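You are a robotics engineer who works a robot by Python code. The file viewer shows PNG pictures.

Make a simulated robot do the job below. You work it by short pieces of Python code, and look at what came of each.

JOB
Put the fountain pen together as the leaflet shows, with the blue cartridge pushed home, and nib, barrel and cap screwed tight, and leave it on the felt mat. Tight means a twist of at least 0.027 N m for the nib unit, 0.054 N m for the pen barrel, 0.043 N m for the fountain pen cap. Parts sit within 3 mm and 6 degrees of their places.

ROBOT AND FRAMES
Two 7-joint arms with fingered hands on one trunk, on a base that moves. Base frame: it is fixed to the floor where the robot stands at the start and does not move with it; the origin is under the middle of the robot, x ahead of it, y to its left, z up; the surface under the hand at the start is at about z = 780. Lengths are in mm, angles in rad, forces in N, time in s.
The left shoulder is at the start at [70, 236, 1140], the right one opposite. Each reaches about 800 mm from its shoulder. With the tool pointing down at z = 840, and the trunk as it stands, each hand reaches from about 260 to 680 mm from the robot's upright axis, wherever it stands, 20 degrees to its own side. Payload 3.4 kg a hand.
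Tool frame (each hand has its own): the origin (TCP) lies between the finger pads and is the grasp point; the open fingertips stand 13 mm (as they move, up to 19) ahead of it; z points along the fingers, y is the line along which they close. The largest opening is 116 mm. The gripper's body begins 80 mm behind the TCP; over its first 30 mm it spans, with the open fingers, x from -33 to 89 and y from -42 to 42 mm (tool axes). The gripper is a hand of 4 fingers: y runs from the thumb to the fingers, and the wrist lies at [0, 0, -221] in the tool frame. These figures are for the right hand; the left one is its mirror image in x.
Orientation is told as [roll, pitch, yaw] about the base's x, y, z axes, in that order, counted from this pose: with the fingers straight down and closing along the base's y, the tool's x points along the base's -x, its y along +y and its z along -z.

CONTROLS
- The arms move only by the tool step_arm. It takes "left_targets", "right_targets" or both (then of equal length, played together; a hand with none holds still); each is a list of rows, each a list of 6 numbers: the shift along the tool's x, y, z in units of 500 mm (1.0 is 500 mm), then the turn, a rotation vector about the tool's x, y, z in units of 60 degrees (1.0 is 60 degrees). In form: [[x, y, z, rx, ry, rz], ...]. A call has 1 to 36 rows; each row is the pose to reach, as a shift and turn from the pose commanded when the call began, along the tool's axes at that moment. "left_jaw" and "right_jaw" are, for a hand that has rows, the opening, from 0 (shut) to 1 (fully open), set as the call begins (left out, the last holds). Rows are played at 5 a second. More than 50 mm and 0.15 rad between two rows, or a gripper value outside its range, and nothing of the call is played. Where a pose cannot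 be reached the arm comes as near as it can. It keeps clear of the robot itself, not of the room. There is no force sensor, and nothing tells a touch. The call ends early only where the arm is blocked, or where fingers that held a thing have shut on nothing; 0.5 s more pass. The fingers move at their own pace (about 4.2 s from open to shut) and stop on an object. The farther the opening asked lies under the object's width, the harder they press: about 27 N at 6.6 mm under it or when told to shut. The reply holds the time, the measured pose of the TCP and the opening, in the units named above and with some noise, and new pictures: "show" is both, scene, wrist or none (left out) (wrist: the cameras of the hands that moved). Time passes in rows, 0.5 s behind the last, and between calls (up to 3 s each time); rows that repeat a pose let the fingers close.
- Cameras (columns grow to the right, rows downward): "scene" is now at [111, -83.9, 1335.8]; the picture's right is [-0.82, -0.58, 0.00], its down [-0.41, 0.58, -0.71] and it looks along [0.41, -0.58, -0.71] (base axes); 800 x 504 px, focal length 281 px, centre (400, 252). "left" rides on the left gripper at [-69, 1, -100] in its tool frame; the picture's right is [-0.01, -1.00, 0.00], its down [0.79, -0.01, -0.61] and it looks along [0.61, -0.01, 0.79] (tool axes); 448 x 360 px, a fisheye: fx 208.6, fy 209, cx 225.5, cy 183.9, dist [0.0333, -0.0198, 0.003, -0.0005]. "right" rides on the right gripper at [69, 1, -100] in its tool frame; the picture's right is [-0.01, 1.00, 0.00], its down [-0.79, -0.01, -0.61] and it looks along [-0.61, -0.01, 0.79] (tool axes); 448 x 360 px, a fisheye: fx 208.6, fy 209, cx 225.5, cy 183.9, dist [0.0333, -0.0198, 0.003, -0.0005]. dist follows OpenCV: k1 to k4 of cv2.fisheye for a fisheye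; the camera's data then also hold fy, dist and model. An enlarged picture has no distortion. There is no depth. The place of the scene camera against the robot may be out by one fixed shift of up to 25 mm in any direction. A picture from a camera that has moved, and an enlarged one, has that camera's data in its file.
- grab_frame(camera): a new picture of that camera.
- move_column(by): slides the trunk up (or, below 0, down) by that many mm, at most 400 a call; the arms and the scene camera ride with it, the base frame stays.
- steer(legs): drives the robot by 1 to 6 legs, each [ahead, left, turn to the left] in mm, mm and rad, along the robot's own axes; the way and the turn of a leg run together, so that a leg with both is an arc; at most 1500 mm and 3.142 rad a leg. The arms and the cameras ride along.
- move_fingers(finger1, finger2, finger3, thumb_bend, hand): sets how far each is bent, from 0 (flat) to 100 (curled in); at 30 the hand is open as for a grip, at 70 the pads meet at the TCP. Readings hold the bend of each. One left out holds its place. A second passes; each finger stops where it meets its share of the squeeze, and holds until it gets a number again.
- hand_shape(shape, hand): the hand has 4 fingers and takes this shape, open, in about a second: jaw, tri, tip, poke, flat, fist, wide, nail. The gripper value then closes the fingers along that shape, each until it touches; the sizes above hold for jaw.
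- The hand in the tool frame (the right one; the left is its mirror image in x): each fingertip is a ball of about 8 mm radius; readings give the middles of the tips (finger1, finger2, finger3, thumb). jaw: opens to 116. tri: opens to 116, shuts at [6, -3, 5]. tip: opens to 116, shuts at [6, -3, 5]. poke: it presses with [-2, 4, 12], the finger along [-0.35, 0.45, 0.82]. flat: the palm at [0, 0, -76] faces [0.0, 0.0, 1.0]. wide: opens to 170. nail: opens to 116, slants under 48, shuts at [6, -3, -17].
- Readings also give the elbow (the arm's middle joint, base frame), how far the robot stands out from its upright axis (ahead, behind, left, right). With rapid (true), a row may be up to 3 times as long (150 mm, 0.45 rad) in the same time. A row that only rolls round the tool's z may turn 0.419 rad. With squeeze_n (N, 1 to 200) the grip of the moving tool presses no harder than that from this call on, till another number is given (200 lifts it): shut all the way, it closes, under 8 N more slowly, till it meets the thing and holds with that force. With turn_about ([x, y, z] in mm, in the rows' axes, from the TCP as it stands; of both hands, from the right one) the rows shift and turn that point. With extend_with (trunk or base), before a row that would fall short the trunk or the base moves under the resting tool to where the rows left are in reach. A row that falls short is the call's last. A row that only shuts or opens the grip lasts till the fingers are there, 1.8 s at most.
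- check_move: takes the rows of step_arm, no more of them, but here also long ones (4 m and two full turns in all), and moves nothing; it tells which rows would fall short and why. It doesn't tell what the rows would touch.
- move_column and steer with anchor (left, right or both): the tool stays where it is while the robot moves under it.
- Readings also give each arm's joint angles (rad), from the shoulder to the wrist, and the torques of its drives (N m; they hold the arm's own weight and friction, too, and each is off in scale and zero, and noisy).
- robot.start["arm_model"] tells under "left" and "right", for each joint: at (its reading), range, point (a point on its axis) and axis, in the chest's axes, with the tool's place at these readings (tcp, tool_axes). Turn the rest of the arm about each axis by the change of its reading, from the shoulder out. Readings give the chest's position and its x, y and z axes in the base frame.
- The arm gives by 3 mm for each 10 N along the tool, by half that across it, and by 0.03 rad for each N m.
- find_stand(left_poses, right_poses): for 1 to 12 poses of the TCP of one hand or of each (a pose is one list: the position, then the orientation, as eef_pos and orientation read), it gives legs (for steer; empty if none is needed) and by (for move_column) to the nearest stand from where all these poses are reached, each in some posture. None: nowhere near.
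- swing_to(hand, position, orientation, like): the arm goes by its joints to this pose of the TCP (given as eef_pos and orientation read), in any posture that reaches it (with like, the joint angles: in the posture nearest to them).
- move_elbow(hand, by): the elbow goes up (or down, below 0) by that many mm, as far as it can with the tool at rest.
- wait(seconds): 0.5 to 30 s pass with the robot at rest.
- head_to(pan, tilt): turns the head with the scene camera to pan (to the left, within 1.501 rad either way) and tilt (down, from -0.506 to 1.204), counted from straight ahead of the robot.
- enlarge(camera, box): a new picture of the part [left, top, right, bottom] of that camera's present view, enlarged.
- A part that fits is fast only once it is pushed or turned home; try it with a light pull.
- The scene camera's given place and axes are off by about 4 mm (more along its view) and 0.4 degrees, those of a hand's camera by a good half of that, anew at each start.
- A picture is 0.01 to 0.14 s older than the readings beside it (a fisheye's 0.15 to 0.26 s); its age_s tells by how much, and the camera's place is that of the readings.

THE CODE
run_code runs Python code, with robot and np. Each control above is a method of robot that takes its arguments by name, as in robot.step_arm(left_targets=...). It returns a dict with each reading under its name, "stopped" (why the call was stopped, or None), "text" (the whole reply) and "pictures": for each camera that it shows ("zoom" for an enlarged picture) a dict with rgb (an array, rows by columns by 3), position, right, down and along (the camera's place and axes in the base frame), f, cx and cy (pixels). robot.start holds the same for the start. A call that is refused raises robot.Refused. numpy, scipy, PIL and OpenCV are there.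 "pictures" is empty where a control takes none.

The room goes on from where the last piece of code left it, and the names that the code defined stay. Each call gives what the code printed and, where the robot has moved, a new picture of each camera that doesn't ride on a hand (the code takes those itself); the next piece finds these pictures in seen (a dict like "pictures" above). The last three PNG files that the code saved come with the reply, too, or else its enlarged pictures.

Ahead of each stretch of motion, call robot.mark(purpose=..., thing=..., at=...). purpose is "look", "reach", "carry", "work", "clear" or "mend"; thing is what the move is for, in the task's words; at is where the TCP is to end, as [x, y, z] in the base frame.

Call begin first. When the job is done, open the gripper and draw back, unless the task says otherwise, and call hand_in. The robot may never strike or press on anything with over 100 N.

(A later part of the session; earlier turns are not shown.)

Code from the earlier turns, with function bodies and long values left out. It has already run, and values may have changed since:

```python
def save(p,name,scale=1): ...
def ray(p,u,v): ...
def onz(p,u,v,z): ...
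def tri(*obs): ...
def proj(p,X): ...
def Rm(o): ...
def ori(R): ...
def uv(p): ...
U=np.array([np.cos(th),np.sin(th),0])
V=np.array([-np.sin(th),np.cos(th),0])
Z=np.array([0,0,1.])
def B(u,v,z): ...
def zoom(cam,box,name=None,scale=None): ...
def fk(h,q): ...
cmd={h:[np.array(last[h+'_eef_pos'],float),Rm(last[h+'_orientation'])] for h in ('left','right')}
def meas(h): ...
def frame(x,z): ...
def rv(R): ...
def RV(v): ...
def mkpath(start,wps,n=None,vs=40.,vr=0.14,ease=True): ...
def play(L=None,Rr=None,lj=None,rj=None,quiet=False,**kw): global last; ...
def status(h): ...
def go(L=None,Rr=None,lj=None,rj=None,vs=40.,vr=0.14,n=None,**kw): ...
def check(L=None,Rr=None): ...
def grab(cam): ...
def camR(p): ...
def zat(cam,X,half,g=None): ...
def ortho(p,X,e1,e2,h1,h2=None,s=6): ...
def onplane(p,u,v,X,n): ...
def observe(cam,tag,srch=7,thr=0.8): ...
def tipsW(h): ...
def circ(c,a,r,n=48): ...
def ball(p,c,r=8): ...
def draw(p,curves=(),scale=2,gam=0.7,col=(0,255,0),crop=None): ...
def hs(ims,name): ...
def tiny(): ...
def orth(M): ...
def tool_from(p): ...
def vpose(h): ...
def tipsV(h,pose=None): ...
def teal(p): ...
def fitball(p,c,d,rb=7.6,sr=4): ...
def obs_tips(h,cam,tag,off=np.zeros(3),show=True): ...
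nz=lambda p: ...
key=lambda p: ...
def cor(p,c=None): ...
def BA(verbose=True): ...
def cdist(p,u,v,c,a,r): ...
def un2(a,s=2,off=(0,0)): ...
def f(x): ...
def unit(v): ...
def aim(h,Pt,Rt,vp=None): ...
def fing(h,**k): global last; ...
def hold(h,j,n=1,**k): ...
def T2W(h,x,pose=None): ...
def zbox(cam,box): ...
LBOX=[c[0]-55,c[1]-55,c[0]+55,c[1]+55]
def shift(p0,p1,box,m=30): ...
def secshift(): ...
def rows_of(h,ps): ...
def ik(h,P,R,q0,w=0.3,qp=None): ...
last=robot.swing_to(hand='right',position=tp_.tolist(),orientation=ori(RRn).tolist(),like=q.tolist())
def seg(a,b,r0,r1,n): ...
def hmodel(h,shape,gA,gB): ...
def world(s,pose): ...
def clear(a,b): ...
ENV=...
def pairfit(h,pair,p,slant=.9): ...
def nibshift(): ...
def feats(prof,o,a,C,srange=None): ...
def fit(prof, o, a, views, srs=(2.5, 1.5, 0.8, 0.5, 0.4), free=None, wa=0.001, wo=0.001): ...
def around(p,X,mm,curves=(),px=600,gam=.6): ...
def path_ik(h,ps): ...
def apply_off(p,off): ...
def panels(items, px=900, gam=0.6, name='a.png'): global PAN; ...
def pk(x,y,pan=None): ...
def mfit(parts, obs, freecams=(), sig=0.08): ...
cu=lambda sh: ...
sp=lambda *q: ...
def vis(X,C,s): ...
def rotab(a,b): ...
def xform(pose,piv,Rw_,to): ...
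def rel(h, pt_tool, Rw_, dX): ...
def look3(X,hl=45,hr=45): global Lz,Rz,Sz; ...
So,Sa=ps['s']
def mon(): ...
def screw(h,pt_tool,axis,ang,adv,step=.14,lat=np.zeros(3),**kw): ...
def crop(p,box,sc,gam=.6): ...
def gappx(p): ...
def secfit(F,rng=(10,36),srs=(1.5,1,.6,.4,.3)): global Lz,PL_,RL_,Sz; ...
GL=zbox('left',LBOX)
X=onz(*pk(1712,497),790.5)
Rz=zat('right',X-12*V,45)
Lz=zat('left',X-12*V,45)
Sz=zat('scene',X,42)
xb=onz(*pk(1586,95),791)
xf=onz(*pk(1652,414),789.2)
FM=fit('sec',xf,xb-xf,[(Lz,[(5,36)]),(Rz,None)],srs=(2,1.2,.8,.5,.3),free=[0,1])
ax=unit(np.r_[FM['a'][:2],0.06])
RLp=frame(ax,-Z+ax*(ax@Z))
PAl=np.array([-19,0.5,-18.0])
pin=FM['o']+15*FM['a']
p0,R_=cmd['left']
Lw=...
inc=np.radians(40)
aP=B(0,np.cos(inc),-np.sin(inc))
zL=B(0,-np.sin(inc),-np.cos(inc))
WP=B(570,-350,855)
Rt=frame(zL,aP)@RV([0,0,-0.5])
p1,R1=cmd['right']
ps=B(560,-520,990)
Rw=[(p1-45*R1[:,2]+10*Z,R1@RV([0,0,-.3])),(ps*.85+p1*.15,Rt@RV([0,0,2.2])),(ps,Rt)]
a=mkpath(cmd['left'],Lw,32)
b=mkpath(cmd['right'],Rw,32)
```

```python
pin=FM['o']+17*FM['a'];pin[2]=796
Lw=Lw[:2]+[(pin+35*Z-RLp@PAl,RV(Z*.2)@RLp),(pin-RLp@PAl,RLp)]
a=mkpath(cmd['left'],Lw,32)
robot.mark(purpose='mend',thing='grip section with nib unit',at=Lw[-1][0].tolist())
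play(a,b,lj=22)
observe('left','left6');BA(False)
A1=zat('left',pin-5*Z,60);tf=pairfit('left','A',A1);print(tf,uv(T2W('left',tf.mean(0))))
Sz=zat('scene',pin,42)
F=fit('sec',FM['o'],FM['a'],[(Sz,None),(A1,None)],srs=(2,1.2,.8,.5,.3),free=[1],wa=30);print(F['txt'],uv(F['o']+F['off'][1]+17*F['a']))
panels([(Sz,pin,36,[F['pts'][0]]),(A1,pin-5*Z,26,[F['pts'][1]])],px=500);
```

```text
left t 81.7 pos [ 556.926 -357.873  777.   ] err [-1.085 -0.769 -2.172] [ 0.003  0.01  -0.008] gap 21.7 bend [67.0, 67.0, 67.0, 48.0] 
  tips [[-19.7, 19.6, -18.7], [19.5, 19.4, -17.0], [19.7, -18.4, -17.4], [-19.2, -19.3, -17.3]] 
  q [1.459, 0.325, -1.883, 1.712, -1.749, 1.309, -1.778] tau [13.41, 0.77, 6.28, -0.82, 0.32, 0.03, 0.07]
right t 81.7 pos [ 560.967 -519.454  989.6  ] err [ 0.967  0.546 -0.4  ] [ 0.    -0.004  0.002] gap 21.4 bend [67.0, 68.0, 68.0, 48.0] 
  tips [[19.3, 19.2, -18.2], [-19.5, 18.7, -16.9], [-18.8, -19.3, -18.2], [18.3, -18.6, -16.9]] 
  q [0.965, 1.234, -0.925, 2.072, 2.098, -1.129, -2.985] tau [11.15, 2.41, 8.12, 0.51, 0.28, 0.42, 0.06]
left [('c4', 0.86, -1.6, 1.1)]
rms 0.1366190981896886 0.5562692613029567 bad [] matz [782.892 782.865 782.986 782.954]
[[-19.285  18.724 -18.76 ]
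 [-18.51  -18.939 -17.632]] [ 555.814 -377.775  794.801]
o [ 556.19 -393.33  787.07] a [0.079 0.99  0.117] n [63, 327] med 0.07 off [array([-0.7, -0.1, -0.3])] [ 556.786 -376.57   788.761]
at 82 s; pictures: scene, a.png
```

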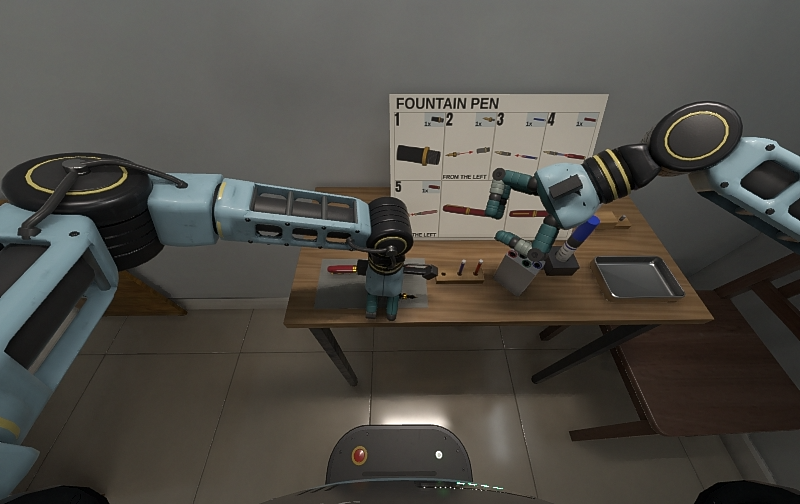

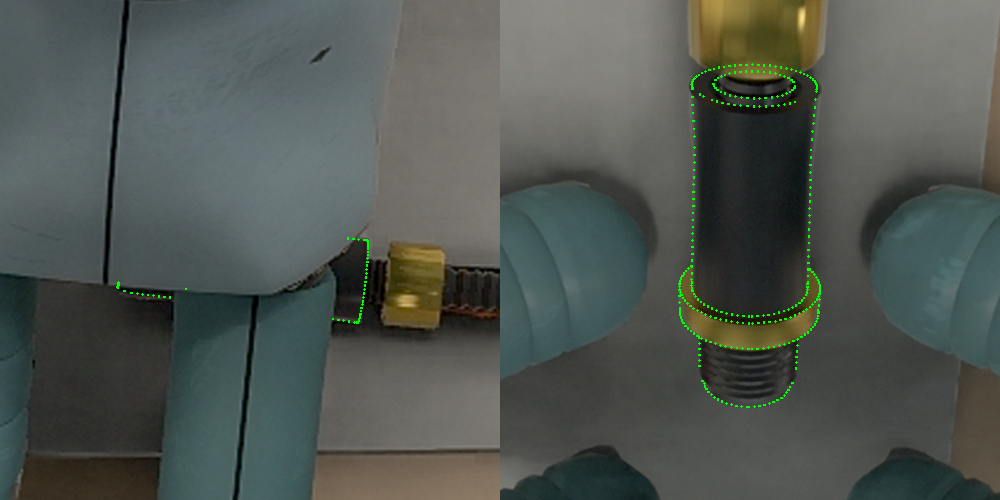

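```python
p,R=cmd['left']
play([(p+B(1.0,0.7,-2),R),(p+B(1.0,0.7,-4.4),R)],quiet=True)
hold('left',0,squeeze_n=5)
tp=np.array(last['left_fingertips']);print(uv(T2W('left',(tp[0]+tp[3])/2)))
g=grab('left');c=proj(cor(g),T2W('left',[-24,0,-17]))[0];LBOX=[c[0]-65,c[1]-65,c[0]+65,c[1]+65]
G0=zbox('left',LBOX)
if 22<tp[0,1]-tp[3,1]<26.5:
    go([(cmd['left'][0]+14*Z,cmd['left'][1])],vs=7)
G1=zbox('left',LBOX)
hs([draw(G0,scale=1.2),draw(G1,scale=1.2)],'a.png')
```

```text
left t 84.2 pos [ 558.258 -356.658  775.3  ] err [-0.753 -0.254  0.528] [ 0.003  0.006 -0.007] gap 5.7 bend [72.0, 76.0, 76.0, 48.0] 
  tips [[-18.6, 13.3, -18.1], [18.6, 7.4, -18.2], [19.2, -6.4, -18.0], [-18.8, -12.7, -18.0]] 
  q [1.452, 0.326, -1.888, 1.705, -1.754, 1.3, -1.784] tau [12.85, 0.74, 5.46, -0.49, 0.35, -0.01, 0.07]
[ 556.559 -377.242  790.846]
left t 85.1 pos [ 557.833 -354.884  786.5  ] err [-1.178  1.52  -2.272] [ 0.003  0.006 -0.007] gap 5.7 bend [72.0, 76.0, 76.0, 48.0] 
  tips [[-18.6, 13.3, -18.1], [18.6, 7.4, -18.2], [19.2, -6.4, -18.0], [-18.8, -11.8, -17.5]] 
  q [1.475, 0.335, -1.873, 1.726, -1.735, 1.323, -1.784] tau [13.67, 0.09, 6.37, -1.18, 0.38, 0.14, 0.05]
at 85 s; pictures: scene, a.png
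```

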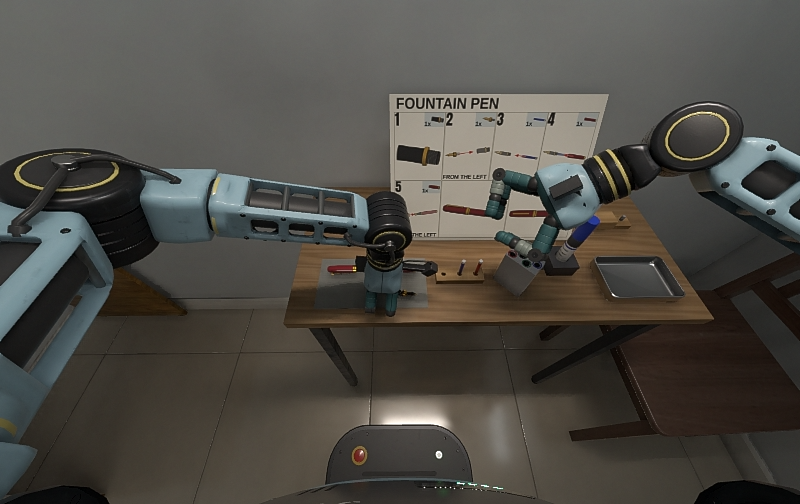

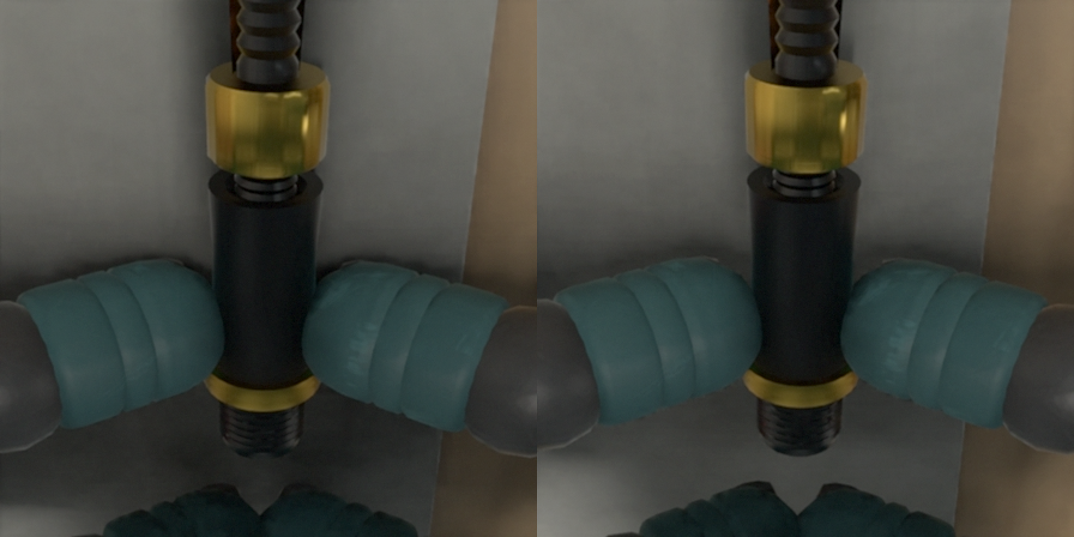

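```python
PAl=np.array([-18.9,0.3,-16.3]);RLn=frame(aP,zL);PJ=np.array([18.7,0.2,4.0])
Rt=frame(zL,aP)@RV([0,0,-0.62])
colC=WP-aP*(17+3+4)
Lw=[(WP-RLn@PAl,RLn)]
Rw=[(colC-aP*90-Rt@PJ,Rt)]
a=mkpath(cmd['left'],Lw,10);b=mkpath(cmd['right'],Rw,10,ease=False)
b+=mkpath(b[-1],[(colC-aP*40-Rt@PJ,Rt)],4);a+=[a[-1]]*4
print([clear(world(hmodel('left','nail',12,0),x),world(hmodel('right','jaw',116-8*min(i,11),116-8*min(i,11)),y))[0] for i,(x,y) in enumerate(zip(a,b))])
hl=world(hmodel('left','nail',12,0),a[-1]);hj=world(hmodel('left','jaw',12,0),(WP-RLn@[-19,0,4],RLn))
rolls=[(colC+3*aP-Rt@RV([0,0,t])@PJ,Rt@RV([0,0,t])) for t in np.arange(0,6,.3)]
print(clear(hl,world(hmodel('right','jaw',24,24),rolls[0])),[clear(hj,world(hmodel('right','jaw',20,20),y))[0] for y in rolls])
for n,e in ENV.items(): print(n,min(clear(world(hmodel('right','jaw',20,20),y),e)[0] for y in b+rolls),min(clear(world(hmodel('left','nail',12,0),y),e)[0] for y in a),end=' | ')
check(a,b);tiny()
```

```text
[64.3, 74.0, 80.9, 67.5, 57.2, 51.0, 49.3, 51.8, 53.9, 50.7, 44.3, 32.9, 26.9, 25.0]
(4.4, 28, 42) [4.5, 4.6, 5.3, 4.9, 4.2, 6.2, 4.1, 5.1, 10.3, 7.7, 5.8, 5.0, 4.9, 5.0, 5.0, 5.7, 7.5, 10.1, 5.3, 4.0]
blue 45.7 93.1 | red 64.3 119.2 | box 76.1 146.8 | barrel 43.2 21.4 | cap 91.6 37.9 | every row is in reach
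left fingertips at the last pose, as now bent (base frame): [[401.0, -547.0, 856.0], [406.0, -518.0, 831.0], [393.0, -513.0, 831.0], [377.0, -538.0, 855.0]]
right fingertips at the last pose, as now bent (base frame): [[347.0, -605.0, 902.0], [335.0, -577.0, 925.0], [369.0, -577.0, 943.0], [381.0, -603.0, 918.0]]
at 85 s; pictures: scene, t.png
```

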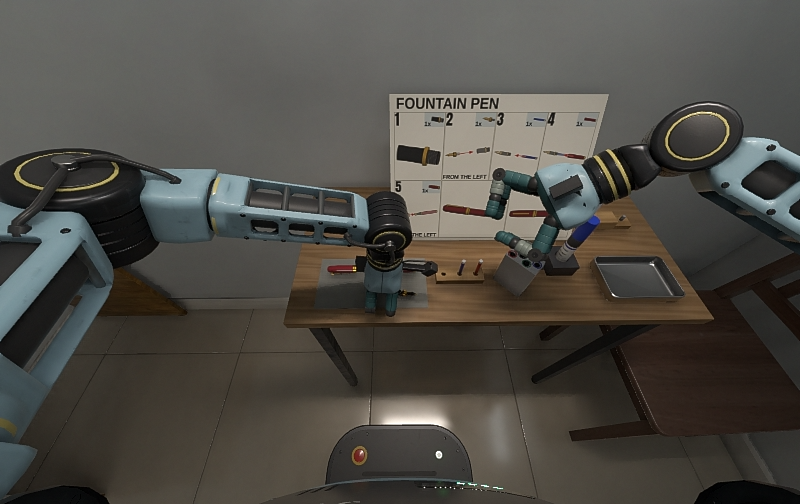

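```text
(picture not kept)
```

```python
robot.mark(purpose='reach',thing='nib unit',at=(colC-Rt@PJ).tolist())
last=robot.hand_shape(shape='jaw',hand='right')
a=mkpath(cmd['left'],Lw,10);b=mkpath(cmd['right'],Rw,10,ease=False)
b+=mkpath(b[-1],[(colC-aP*11-Rt@PJ,Rt)],8);a+=[a[-1]]*8
play(a,b,rj=22)
def lookA(X):
    global Sz,Lz,Rz
    Sz=zat('scene',X,42);Lz=zat('left',X,70);Rz=zat('right',X,50)
lookA(colC+6*aP)
F=fit('sec',WP-17*aP,aP,[(Sz,None),(Lz,None),(Rz,[(0,26)])],srs=(3,2,1.2,.8,.5,.3),free=[1,2]);print(F['txt'])
panels([(Sz,colC+5*aP,32,[F['pts'][0]]),(Lz,colC+8*aP,28,[F['pts'][1]]),(Rz,colC,25,[F['pts'][2]])],px=660);
```

```text
left t 90.9 pos [ 569.567 -345.146  829.7  ] err [-0.133  0.854 -0.665] [-0.006  0.004 -0.003] gap 5.7 bend [72.0, 76.0, 76.0, 48.0] 
  tips [[-18.6, 13.3, -18.1], [18.6, 7.4, -18.2], [19.2, -6.4, -18.0], [-18.8, -11.8, -17.5]] 
  q [1.271, 0.895, -1.663, 1.937, -1.429, 0.75, -2.283] tau [11.42, 0.97, 6.29, 0.21, 0.62, -0.44, 0.1]
right t 90.9 pos [ 559.484 -369.06   892.1  ] err [0.186 0.958 0.283] [ 0.005 -0.002  0.002] gap 20.8 bend [62.0, 62.0, 62.0, 63.0] 
  tips [[19.1, 19.6, 5.2], [-18.6, 19.3, 5.0], [-19.0, -18.9, 4.9], [19.1, -18.8, 5.5]] 
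  q [0.96, 0.789, -1.227, 1.991, 1.606, -0.869, -2.808] tau [13.54, 0.58, 8.62, 1.59, 0.29, 0.55, -0.03]
o [ 570.39 -364.    864.07] a [-0.014  0.773 -0.634] n [241, 155, 235] med 0.08 off [array([-0.7,  1.2, -0.4]), array([-0.7, -0.6, -0.3])]
at 91 s; pictures: scene, a.png
```

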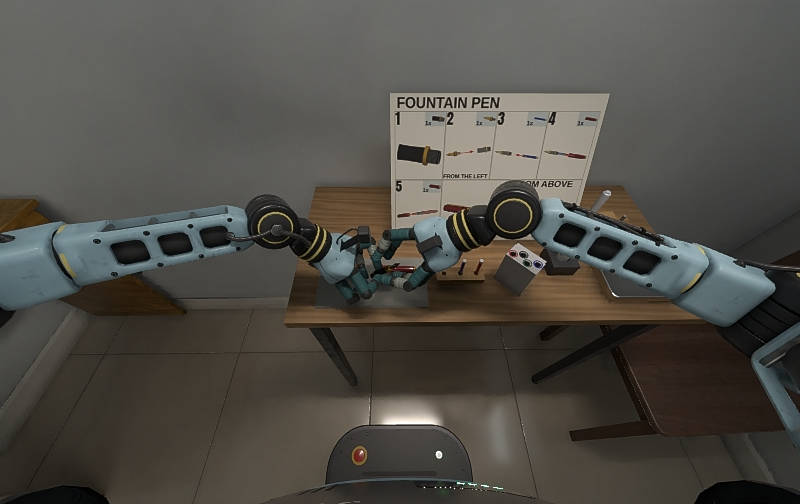

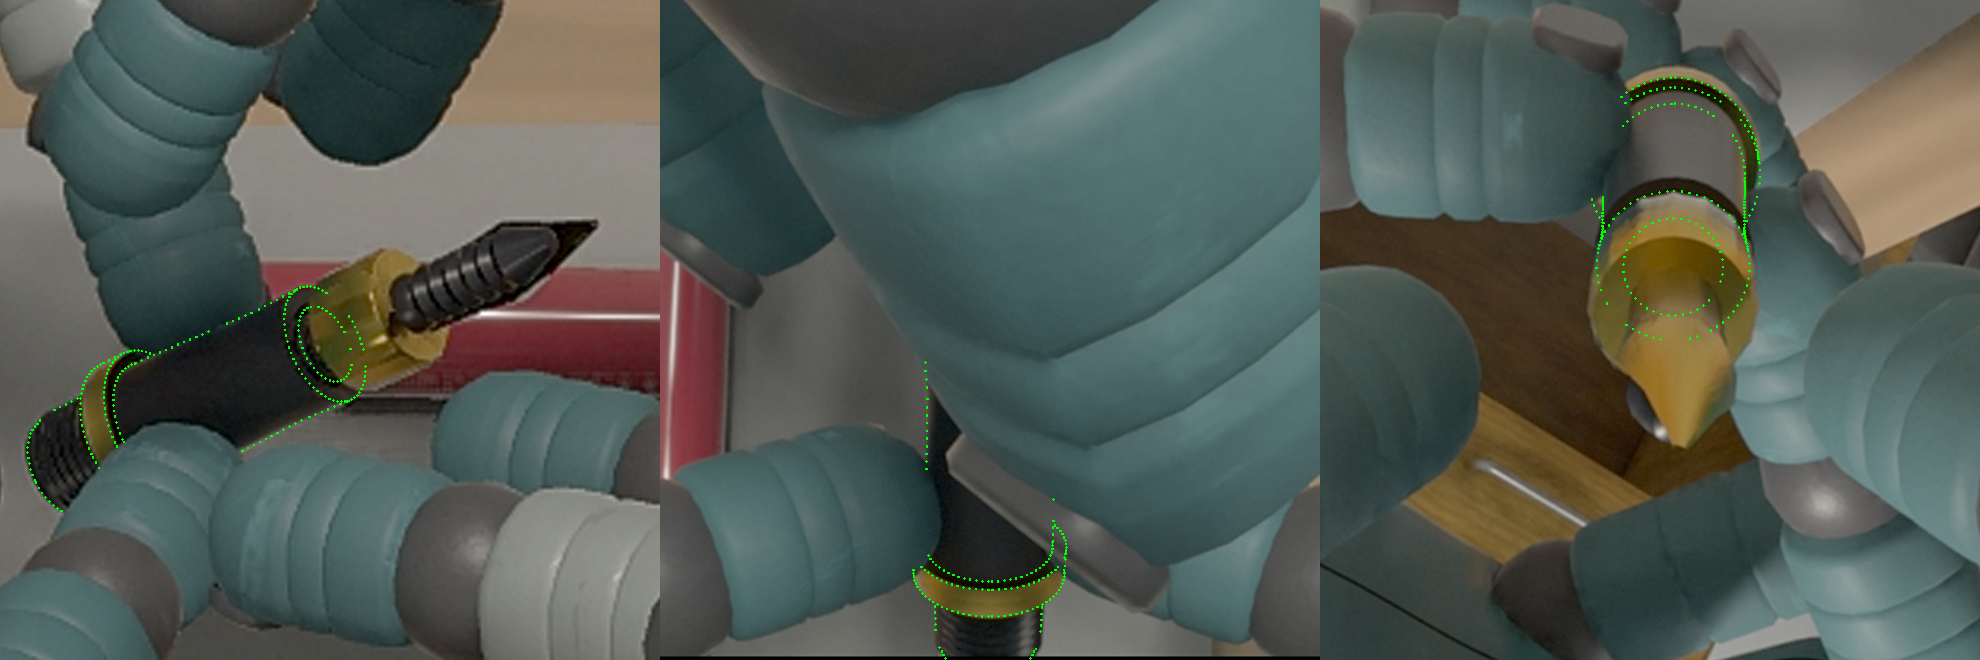

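```python
def ballobs(h,i,p,slant,off=np.zeros(3)):
    P,R=vpose(h);t=np.array(last[h+'_fingertips'])[i]
    f=fitball(p,P+R@t+off,R@np.array([0,-np.sign(t[1])*slant,np.sqrt(1-slant**2)]))
    return None if f is None else ((cor(p),*proj(cor(p),f[0])[0]),f[0],f[1])
ctp,e=tri(pk(413,307),pk(1673,311.5));print(uv(ctp),e,'rel to axis',frame(zL,F['a']).T@(ctp-F['o']))
bs=[];cs=[[],[]]
for i in (0,3):
    o1=ballobs('right',i,Sz,.75);o2=ballobs('right',i,Rz,.8);x,e=tri(o1[0],o2[0]);bs.append(x);print(i,uv(x),e,o1[2],o2[2],uv(tipsV('right')[i]))
    cs[0].append(ball(Sz,o1[1],7.6));cs[1].append(ball(Rz,o2[1],7.6))
P,R=vpose('right');mid=np.mean(bs,0);print('collar top - pinch, tool axes',R.T@(ctp-mid),'axis in tool',R.T@F['a'])
panels([(Sz,mid,32,cs[0]),(Rz,mid,25,cs[1])],px=450);
```

```text
[ 570.424 -372.78   870.084] [0.31, 0.31] rel to axis [  0.926   0.11  -10.599]
0 [ 555.008 -382.216  868.885] [0.01, 0.01] 19 11 [ 555.201 -383.323  867.535]
3 [ 586.31  -368.175  886.033] [0.05, 0.05] 26 18 [ 586.514 -368.852  884.409]
collar top - pinch, tool axes [3.239 2.574 6.57 ] axis in tool [-0.011  0.006  1.   ]
at 91 s; pictures: a.png
```

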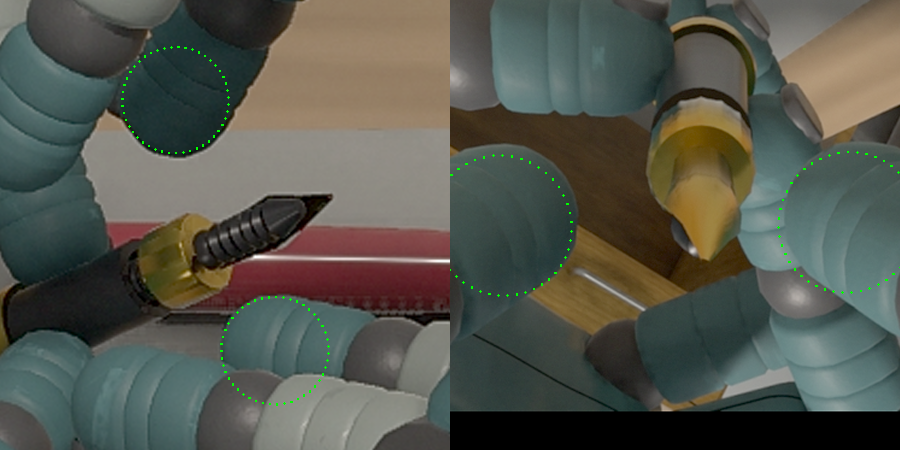

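```python
go(None,[(cmd['right'][0]+R@[3.15,2.6,10.6],cmd['right'][1])],rj=17,vs=5,quiet=True)
colC=ctp+4*F['a'];lookA(colC)
def pinchobs(h,idx,pics,slant=.78):
    bs=[];cs=[[] for p in pics]
    for i in idx:
        os_=[ballobs(h,i,p,slant) for p in pics]
        for k,o in enumerate(os_):
            if o: cs[k].append(ball(pics[k],o[1],7.6))
        ok=[o for o in os_ if o and o[2]>=10]
        x,e=tri(*[o[0] for o in ok]) if len(ok)>1 else (ok[0][1] if ok else tipsV(h)[i],None)
        bs.append(x);print(i,uv(x),e,[o and o[2] for o in os_])
    return np.array(bs),cs
bs,cs=pinchobs('right',(0,3),[Sz,Rz]);mid=bs.mean(0)
cc=[circ(mid-4*F['a'],F['a'],5.9)]
panels([(Sz,mid,26,cs[0]+cc),(Rz,mid,20,cs[1]+cc)],px=700);
```

```text
0 [ 557.18  -376.563  860.151] None [21, 6]
3 [ 583.118 -364.442  876.045] [0.4, 0.4] [24, 15]
at 92 s; pictures: scene, a.png
```

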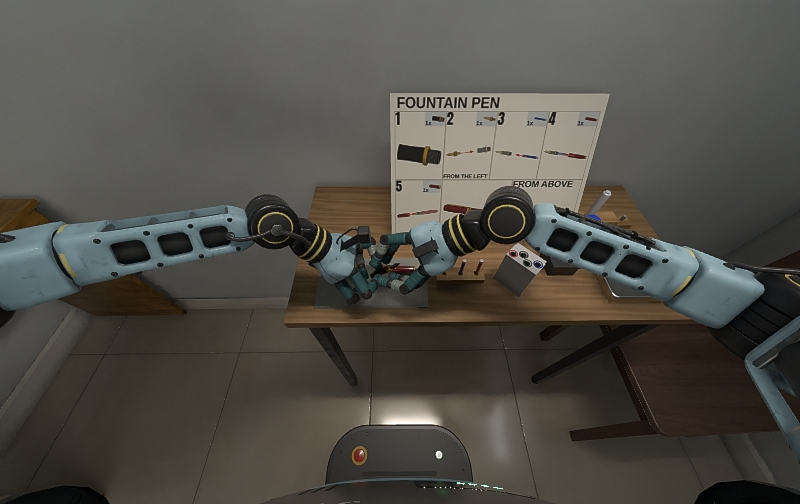

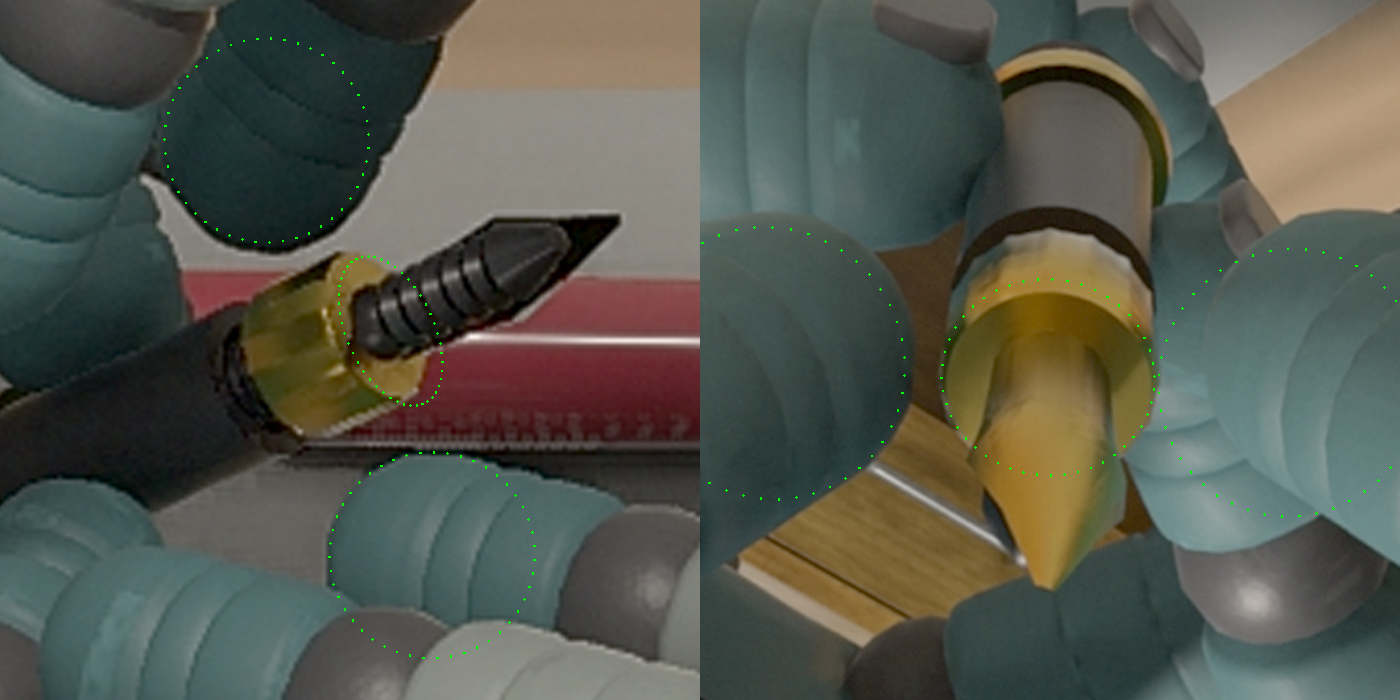

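```python
g=grab('right');c=proj(cor(g),T2W('right',[19,0,8]))[0];RBOX=[c[0]-48,c[1]-48,c[0]+48,c[1]+48]
g=grab('scene');c=proj(cor(g),WP-8*aP)[0];SBOX=[c[0]-66,c[1]-42,c[0]+67,c[1]+42]
P,R=vpose('right');S0_=zbox('scene',SBOX)
go(None,[(cmd['right'][0]+R@[-.45,-.45,.2],cmd['right'][1])],quiet=True)
hold('right',0,3,squeeze_n=16)
def view2(px=600,mm=30):
    global Sz,Rz,Lz
    Sz=zbox('scene',SBOX);Rz=zbox('right',RBOX);Lz=zbox('left',LBOX)
    panels([(Sz,WP-14*aP,mm),(Rz,T2W('right',[19,0,8]),22),(Lz,WP-8*aP,25)],px=px)
view2()
```

```text
right t 94.2 pos [ 557.204 -362.641  882.2  ] err [-1.883  1.269 -0.067] [ 0.004 -0.004  0.003] gap 5.9 bend [69.0, 71.0, 72.0, 66.0] 
  tips [[18.7, 9.7, 4.0], [-19.1, 5.8, 4.1], [-18.8, -4.6, 4.3], [19.3, -12.4, 4.0]] 
  q [0.946, 0.766, -1.241, 1.976, 1.58, -0.853, -2.805] tau [14.85, 0.32, 8.55, 2.03, 0.15, 0.55, 0.07]
at 94 s; pictures: scene, a.png
```

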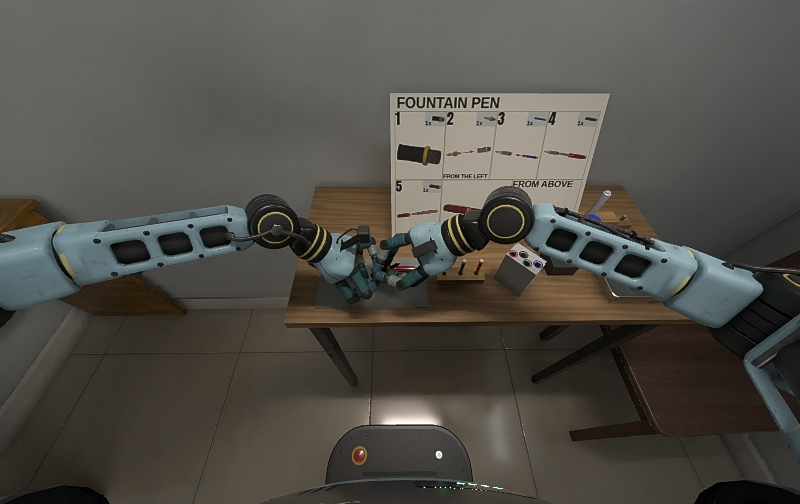

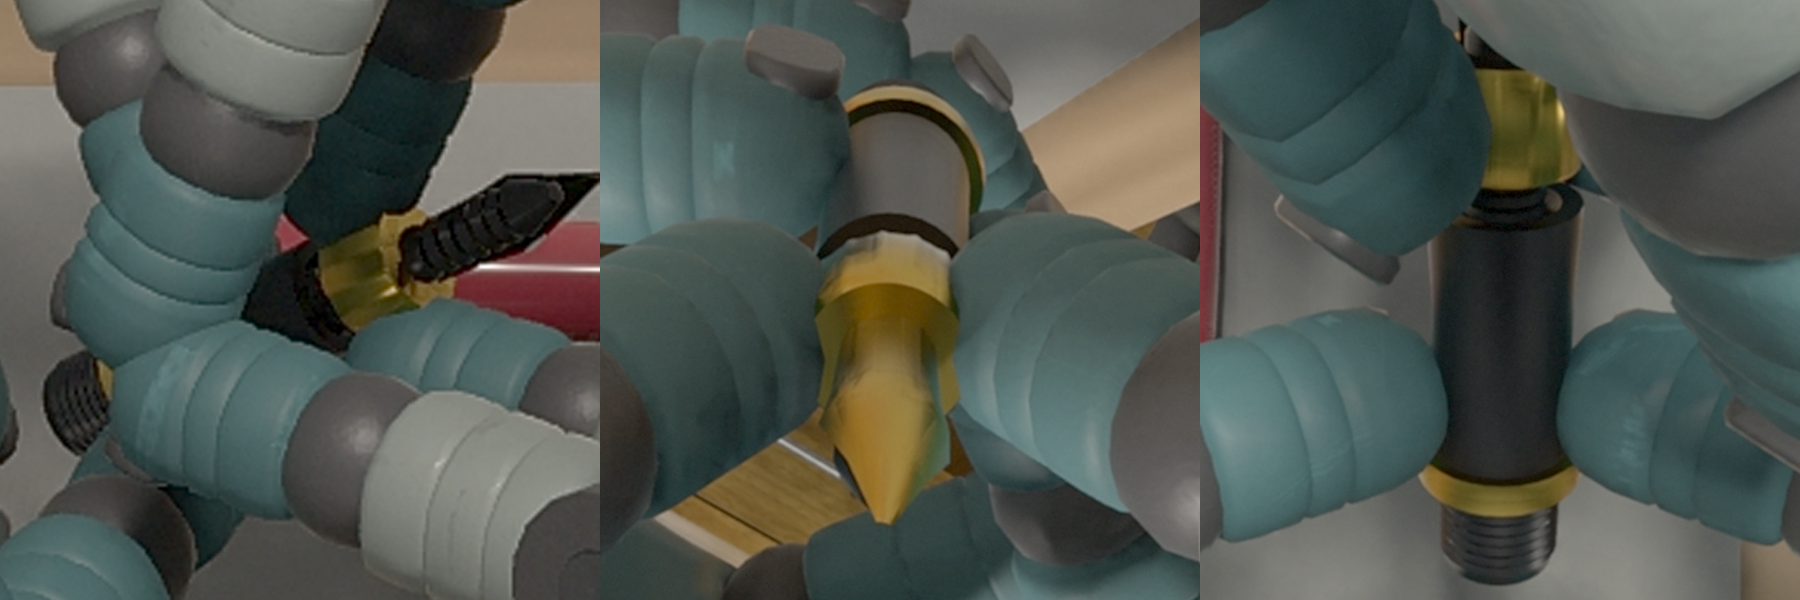

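```python
robot.mark(purpose='work',thing='nib unit',at=(cmd['right'][0]-2*aP).tolist())
GL=Lz;GR=Rz
def pbox(x0,y0,x1,y1):
    _,a,b=pk(x0,y0);_,c,d=pk(x1,y1);return tuple(int(round(v)) for v in (a,b,c,d))
BXc=pbox(1492,60,1560,200);BXs=pbox(1470,205,1575,250);BXr=pbox(1435,470,1565,590)
go(None,[(cmd['right'][0]-2*F['a'],cmd['right'][1])],vs=1,quiet=True)
Lz=zbox('left',LBOX);print('collar',shift(GL,Lz,BXc),'front',shift(GL,Lz,BXs),'ring',shift(GL,Lz,BXr));status('left');status('right')
view2(450)
```

```text
collar [-4.44 -3.08  0.89] front [-3.39 -3.03  0.97] ring [ 0.25 -2.49  0.99]
left t 95.4 pos [ 568.83  -345.457  829.2  ] err [-0.87   0.542 -1.165] [-0.006  0.004 -0.003] gap 5.8 bend [72.0, 76.0, 76.0, 48.0] 
  tips [[-19.0, 12.8, -17.0], [18.6, 7.4, -18.2], [19.2, -6.4, -18.0], [-19.3, -11.5, -17.6]] 
  q [1.271, 0.895, -1.663, 1.941, -1.433, 0.75, -2.279] tau [10.09, 2.4, 4.77, 0.08, 0.39, 0.16, 0.07]
right t 95.4 pos [ 559.219 -364.069  883.5  ] err [ 0.105  1.387 -0.036] [ 0.003 -0.007  0.   ] gap 5.9 bend [69.0, 71.0, 72.0, 66.0] 
  tips [[18.7, 9.7, 4.0], [-19.1, 5.8, 4.1], [-18.8, -4.6, 4.3], [19.3, -12.4, 4.0]] 
  q [0.948, 0.768, -1.237, 1.974, 1.587, -0.857, -2.81] tau [15.22, 1.63, 9.76, 1.18, -0.01, 0.75, -0.03]
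at 95 s; pictures: scene, a.png
```

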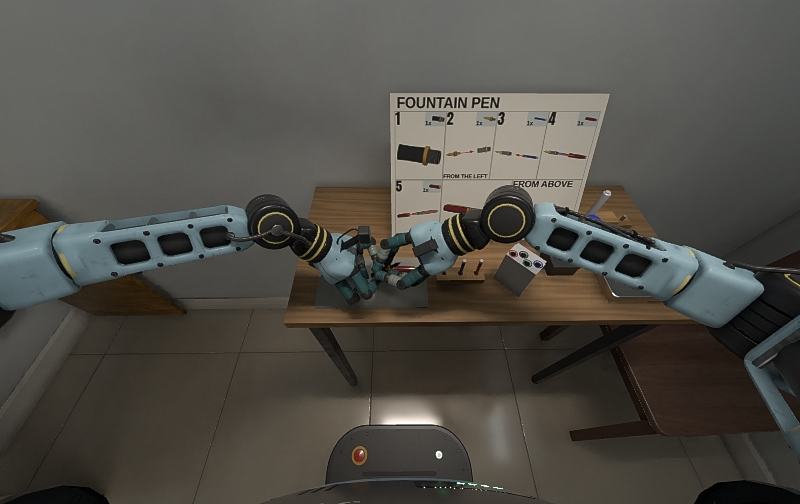

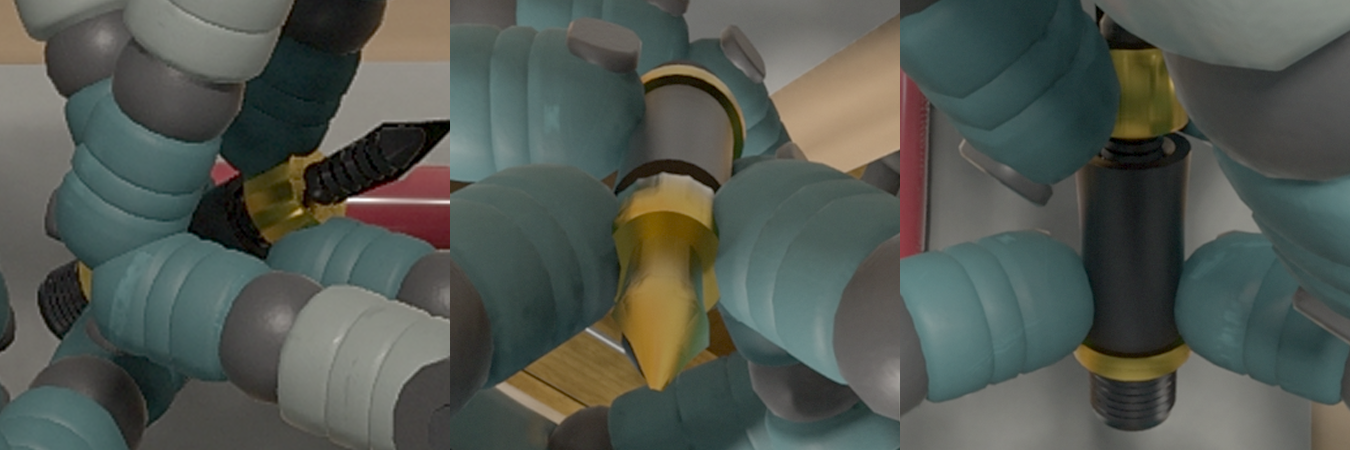

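```python
robot.mark(purpose='mend',thing='grip section',at=(cmd['left'][0]-20*cmd['left'][1][:,2]).tolist())
GR=zbox('right',RBOX)
hold('left',22,quiet=True)
Rz=zbox('right',RBOX);s=shift(GR,Rz,(180,55,290,110));print(s)
if s[2]>.6:
    last=robot.hand_shape(shape='jaw',hand='left')
    p,R=cmd['left']
    go([(p+R@[-1.5,0,-20],R)],lj=19,n=9,squeeze_n=200)
    hold('left',19)
Sz=zbox('scene',SBOX);Rz=zat('right',WP,45);Lz=zat('left',WP-5*aP,60)
panels([(Sz,WP,30),(Rz,WP,26),(Lz,WP-5*aP,28)],px=660);
```

```text
[ 13.74 -27.2    0.75]
left t 99.7 pos [ 569.336 -333.3    846.7  ] err [-0.364  0.992  0.05 ] [-0.005  0.004 -0.001] gap 17.7 bend [64.0, 64.0, 64.0, 64.0] 
  tips [[-19.1, 16.8, 4.5], [18.4, 17.1, 5.1], [19.3, -17.4, 4.9], [-18.9, -17.4, 5.3]] 
  q [1.29, 0.948, -1.639, 1.972, -1.396, 0.787, -2.3] tau [11.49, 2.0, 6.44, 0.14, 0.67, -0.38, 0.08]
left t 100.0 pos [ 569.389 -333.169  846.6  ] err [-0.311  1.123 -0.05 ] [-0.006  0.004 -0.003] gap 18.6 bend [64.0, 64.0, 64.0, 63.0] 
  tips [[-19.1, 16.8, 4.5], [18.4, 17.1, 5.1], [19.3, -17.4, 4.9], [-19.1, -17.7, 5.3]] 
  q [1.29, 0.948, -1.639, 1.972, -1.396, 0.787, -2.3] tau [11.13, 1.37, 6.27, -0.08, 0.57, -0.44, 0.08]
at 100 s; pictures: scene, a.png
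```

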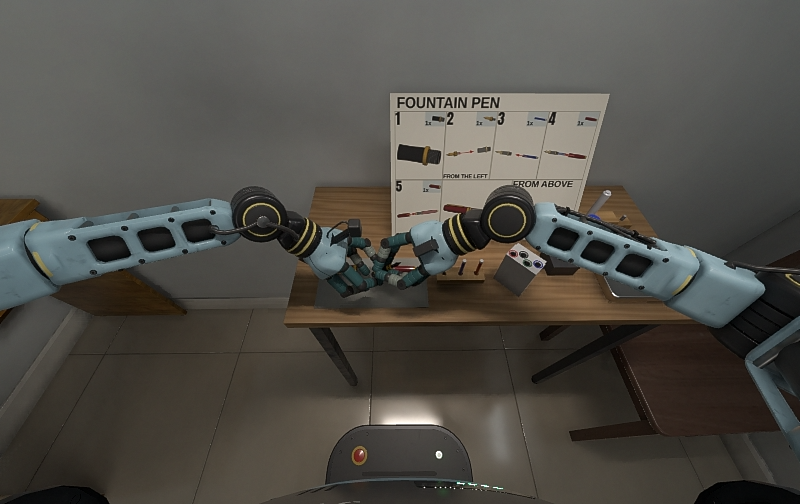

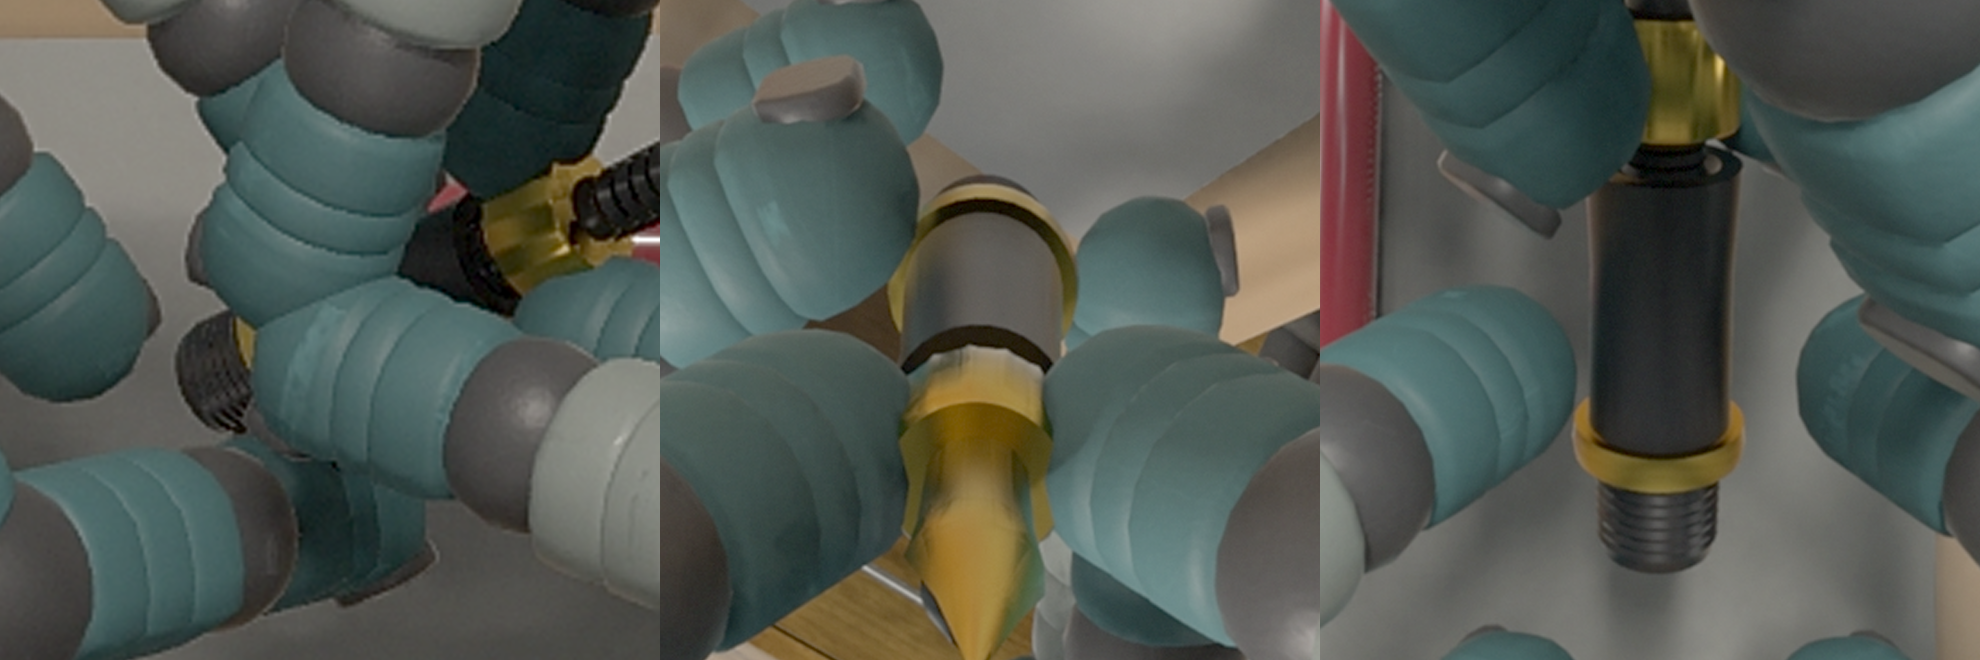

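```python
obs=[('s',0,.01,6.05,.05,[(1589,166),(1741,166),(1665,187),(981,325),(905,365),(1058,368),(453,235),(478,292)]),
('s',22.35,.1,7.7,.05,[(1575,425),(1744,425),(1660,466),(984,193),(889,290),(1078,275)]),('s',25.5,.1,7.7,.05,[(1660,494),(984,183),(238,345)]),('s',22.3,.1,6.25,.05,[(982,212),(1660,456)]),('s',34.5,.5,5.4,.15,[(1658,573),(177,360)])]
ps,co=mfit({'s':(F['o'],F['a'],.05)},obs,['right','left']);So,Sa=ps['s']
def sh(o,d): q=dict(o[0]);q['position']=q['position']-d;return (q,o[1],o[2])
f1,e=tri(sh(pk(819,212),co[0]),sh(pk(1487,378),co[1]));P,R=vpose('left');print(e,'f1 in tool',R.T@(f1+co[1]-P))
d=R.T@(So-f1);at=R.T@Sa;s_=-d[0]/at[0];print('s at pinch',s_,'axis - f1',d+at*s_,'axis dir',at)
f2,e=tri(sh(pk(862,66),co[0]),pk(68,318));print(e,'f2 in tool',R.T@(f2+co[1]-P))
print('axis in tool',R.T@(So+s_*Sa+co[1]-P))
```

```text
rms 0.08 geom [(-0.0, 6.03), (22.48, 7.61), (25.32, 7.65), (22.34, 6.26), (34.86, 5.36)] cam [array([ 0.5,  0.3, -0.6]), array([-1.8,  1.5,  1.1])]
s [ 570.809 -365.753  866.72 ] [ 0.008  0.771 -0.637]
[0.2, 0.2] f1 in tool [-19.774  16.69    2.853]
s at pinch 18.002144917880894 axis - f1 [  0.    -14.609   0.701] axis dir [1.    0.017 0.001]
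[0.28, 0.28] f2 in tool [17.829 17.476  4.111]
axis in tool [-19.774   2.081   3.554]
at 100 s; pictures: none, as the robot has not moved
```

```python
p,R=cmd['left']
go([(p+R@[-1.0,2.2,1.5],R)],vs=2,quiet=True)
g=grab('left');c=proj(cor(g),T2W('left',[-24,0,4]))[0];LBOX=[c[0]-55,c[1]-55,c[0]+55,c[1]+55]
G0=zbox('left',LBOX);R0_=zat('right',WP,45)
hold('left',0,5,squeeze_n=200)
Rz=zat('right',WP,45);Lz=zbox('left',LBOX)
panels([(G0,WP-5*aP,26),(Lz,WP-5*aP,26),(R0_,WP,24),(Rz,WP,24)],px=480);status('right')
```

```text
left t 102.7 pos [ 571.149 -335.791  844.7  ] err [-0.751  0.232 -1.444] [-0.006  0.004 -0.003] gap 5.8 bend [68.0, 72.0, 71.0, 67.0] 
  tips [[-19.8, 10.2, 5.8], [19.6, 5.4, 3.9], [19.1, -6.5, 3.6], [-18.3, -12.5, 3.5]] 
  q [1.29, 0.935, -1.639, 1.962, -1.396, 0.787, -2.299] tau [11.46, 1.59, 6.46, 0.04, 0.62, -0.37, 0.09]
right t 102.7 pos [ 558.992 -364.816  883.5  ] err [-0.121  0.639 -0.036] [ 0.006 -0.004  0.003] gap 7.0 bend [69.0, 72.0, 72.0, 66.0] 
  tips [[18.7, 9.7, 4.0], [-18.8, 5.1, 3.0], [-19.4, -4.9, 3.4], [19.3, -12.4, 4.0]] 
  q [0.948, 0.771, -1.237, 1.977, 1.585, -0.857, -2.808] tau [13.94, 0.71, 8.23, 1.54, 0.12, 0.39, 0.03]
at 103 s; pictures: scene, a.png
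```

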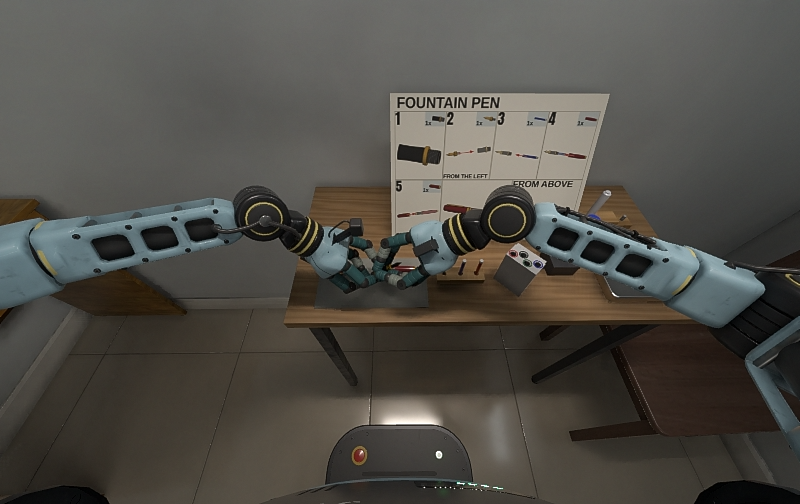

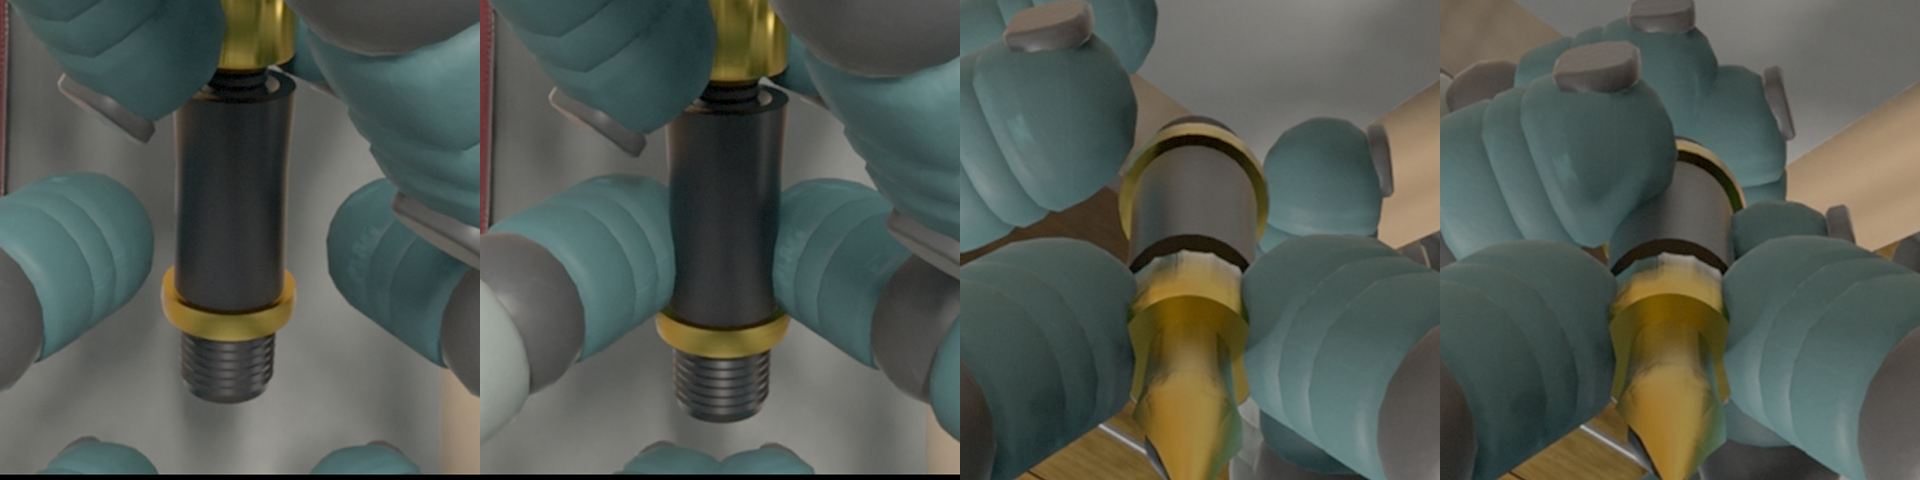

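```python
Sz=zbox('scene',SBOX);Rz=zat('right',WP-5*aP,40);Lz=zbox('left',LBOX)
panels([(Sz,WP-5*aP,30),(Rz,WP-5*aP,24),(Lz,WP-5*aP,28)],px=660);
```

```text
at 103 s; pictures: a.png
```

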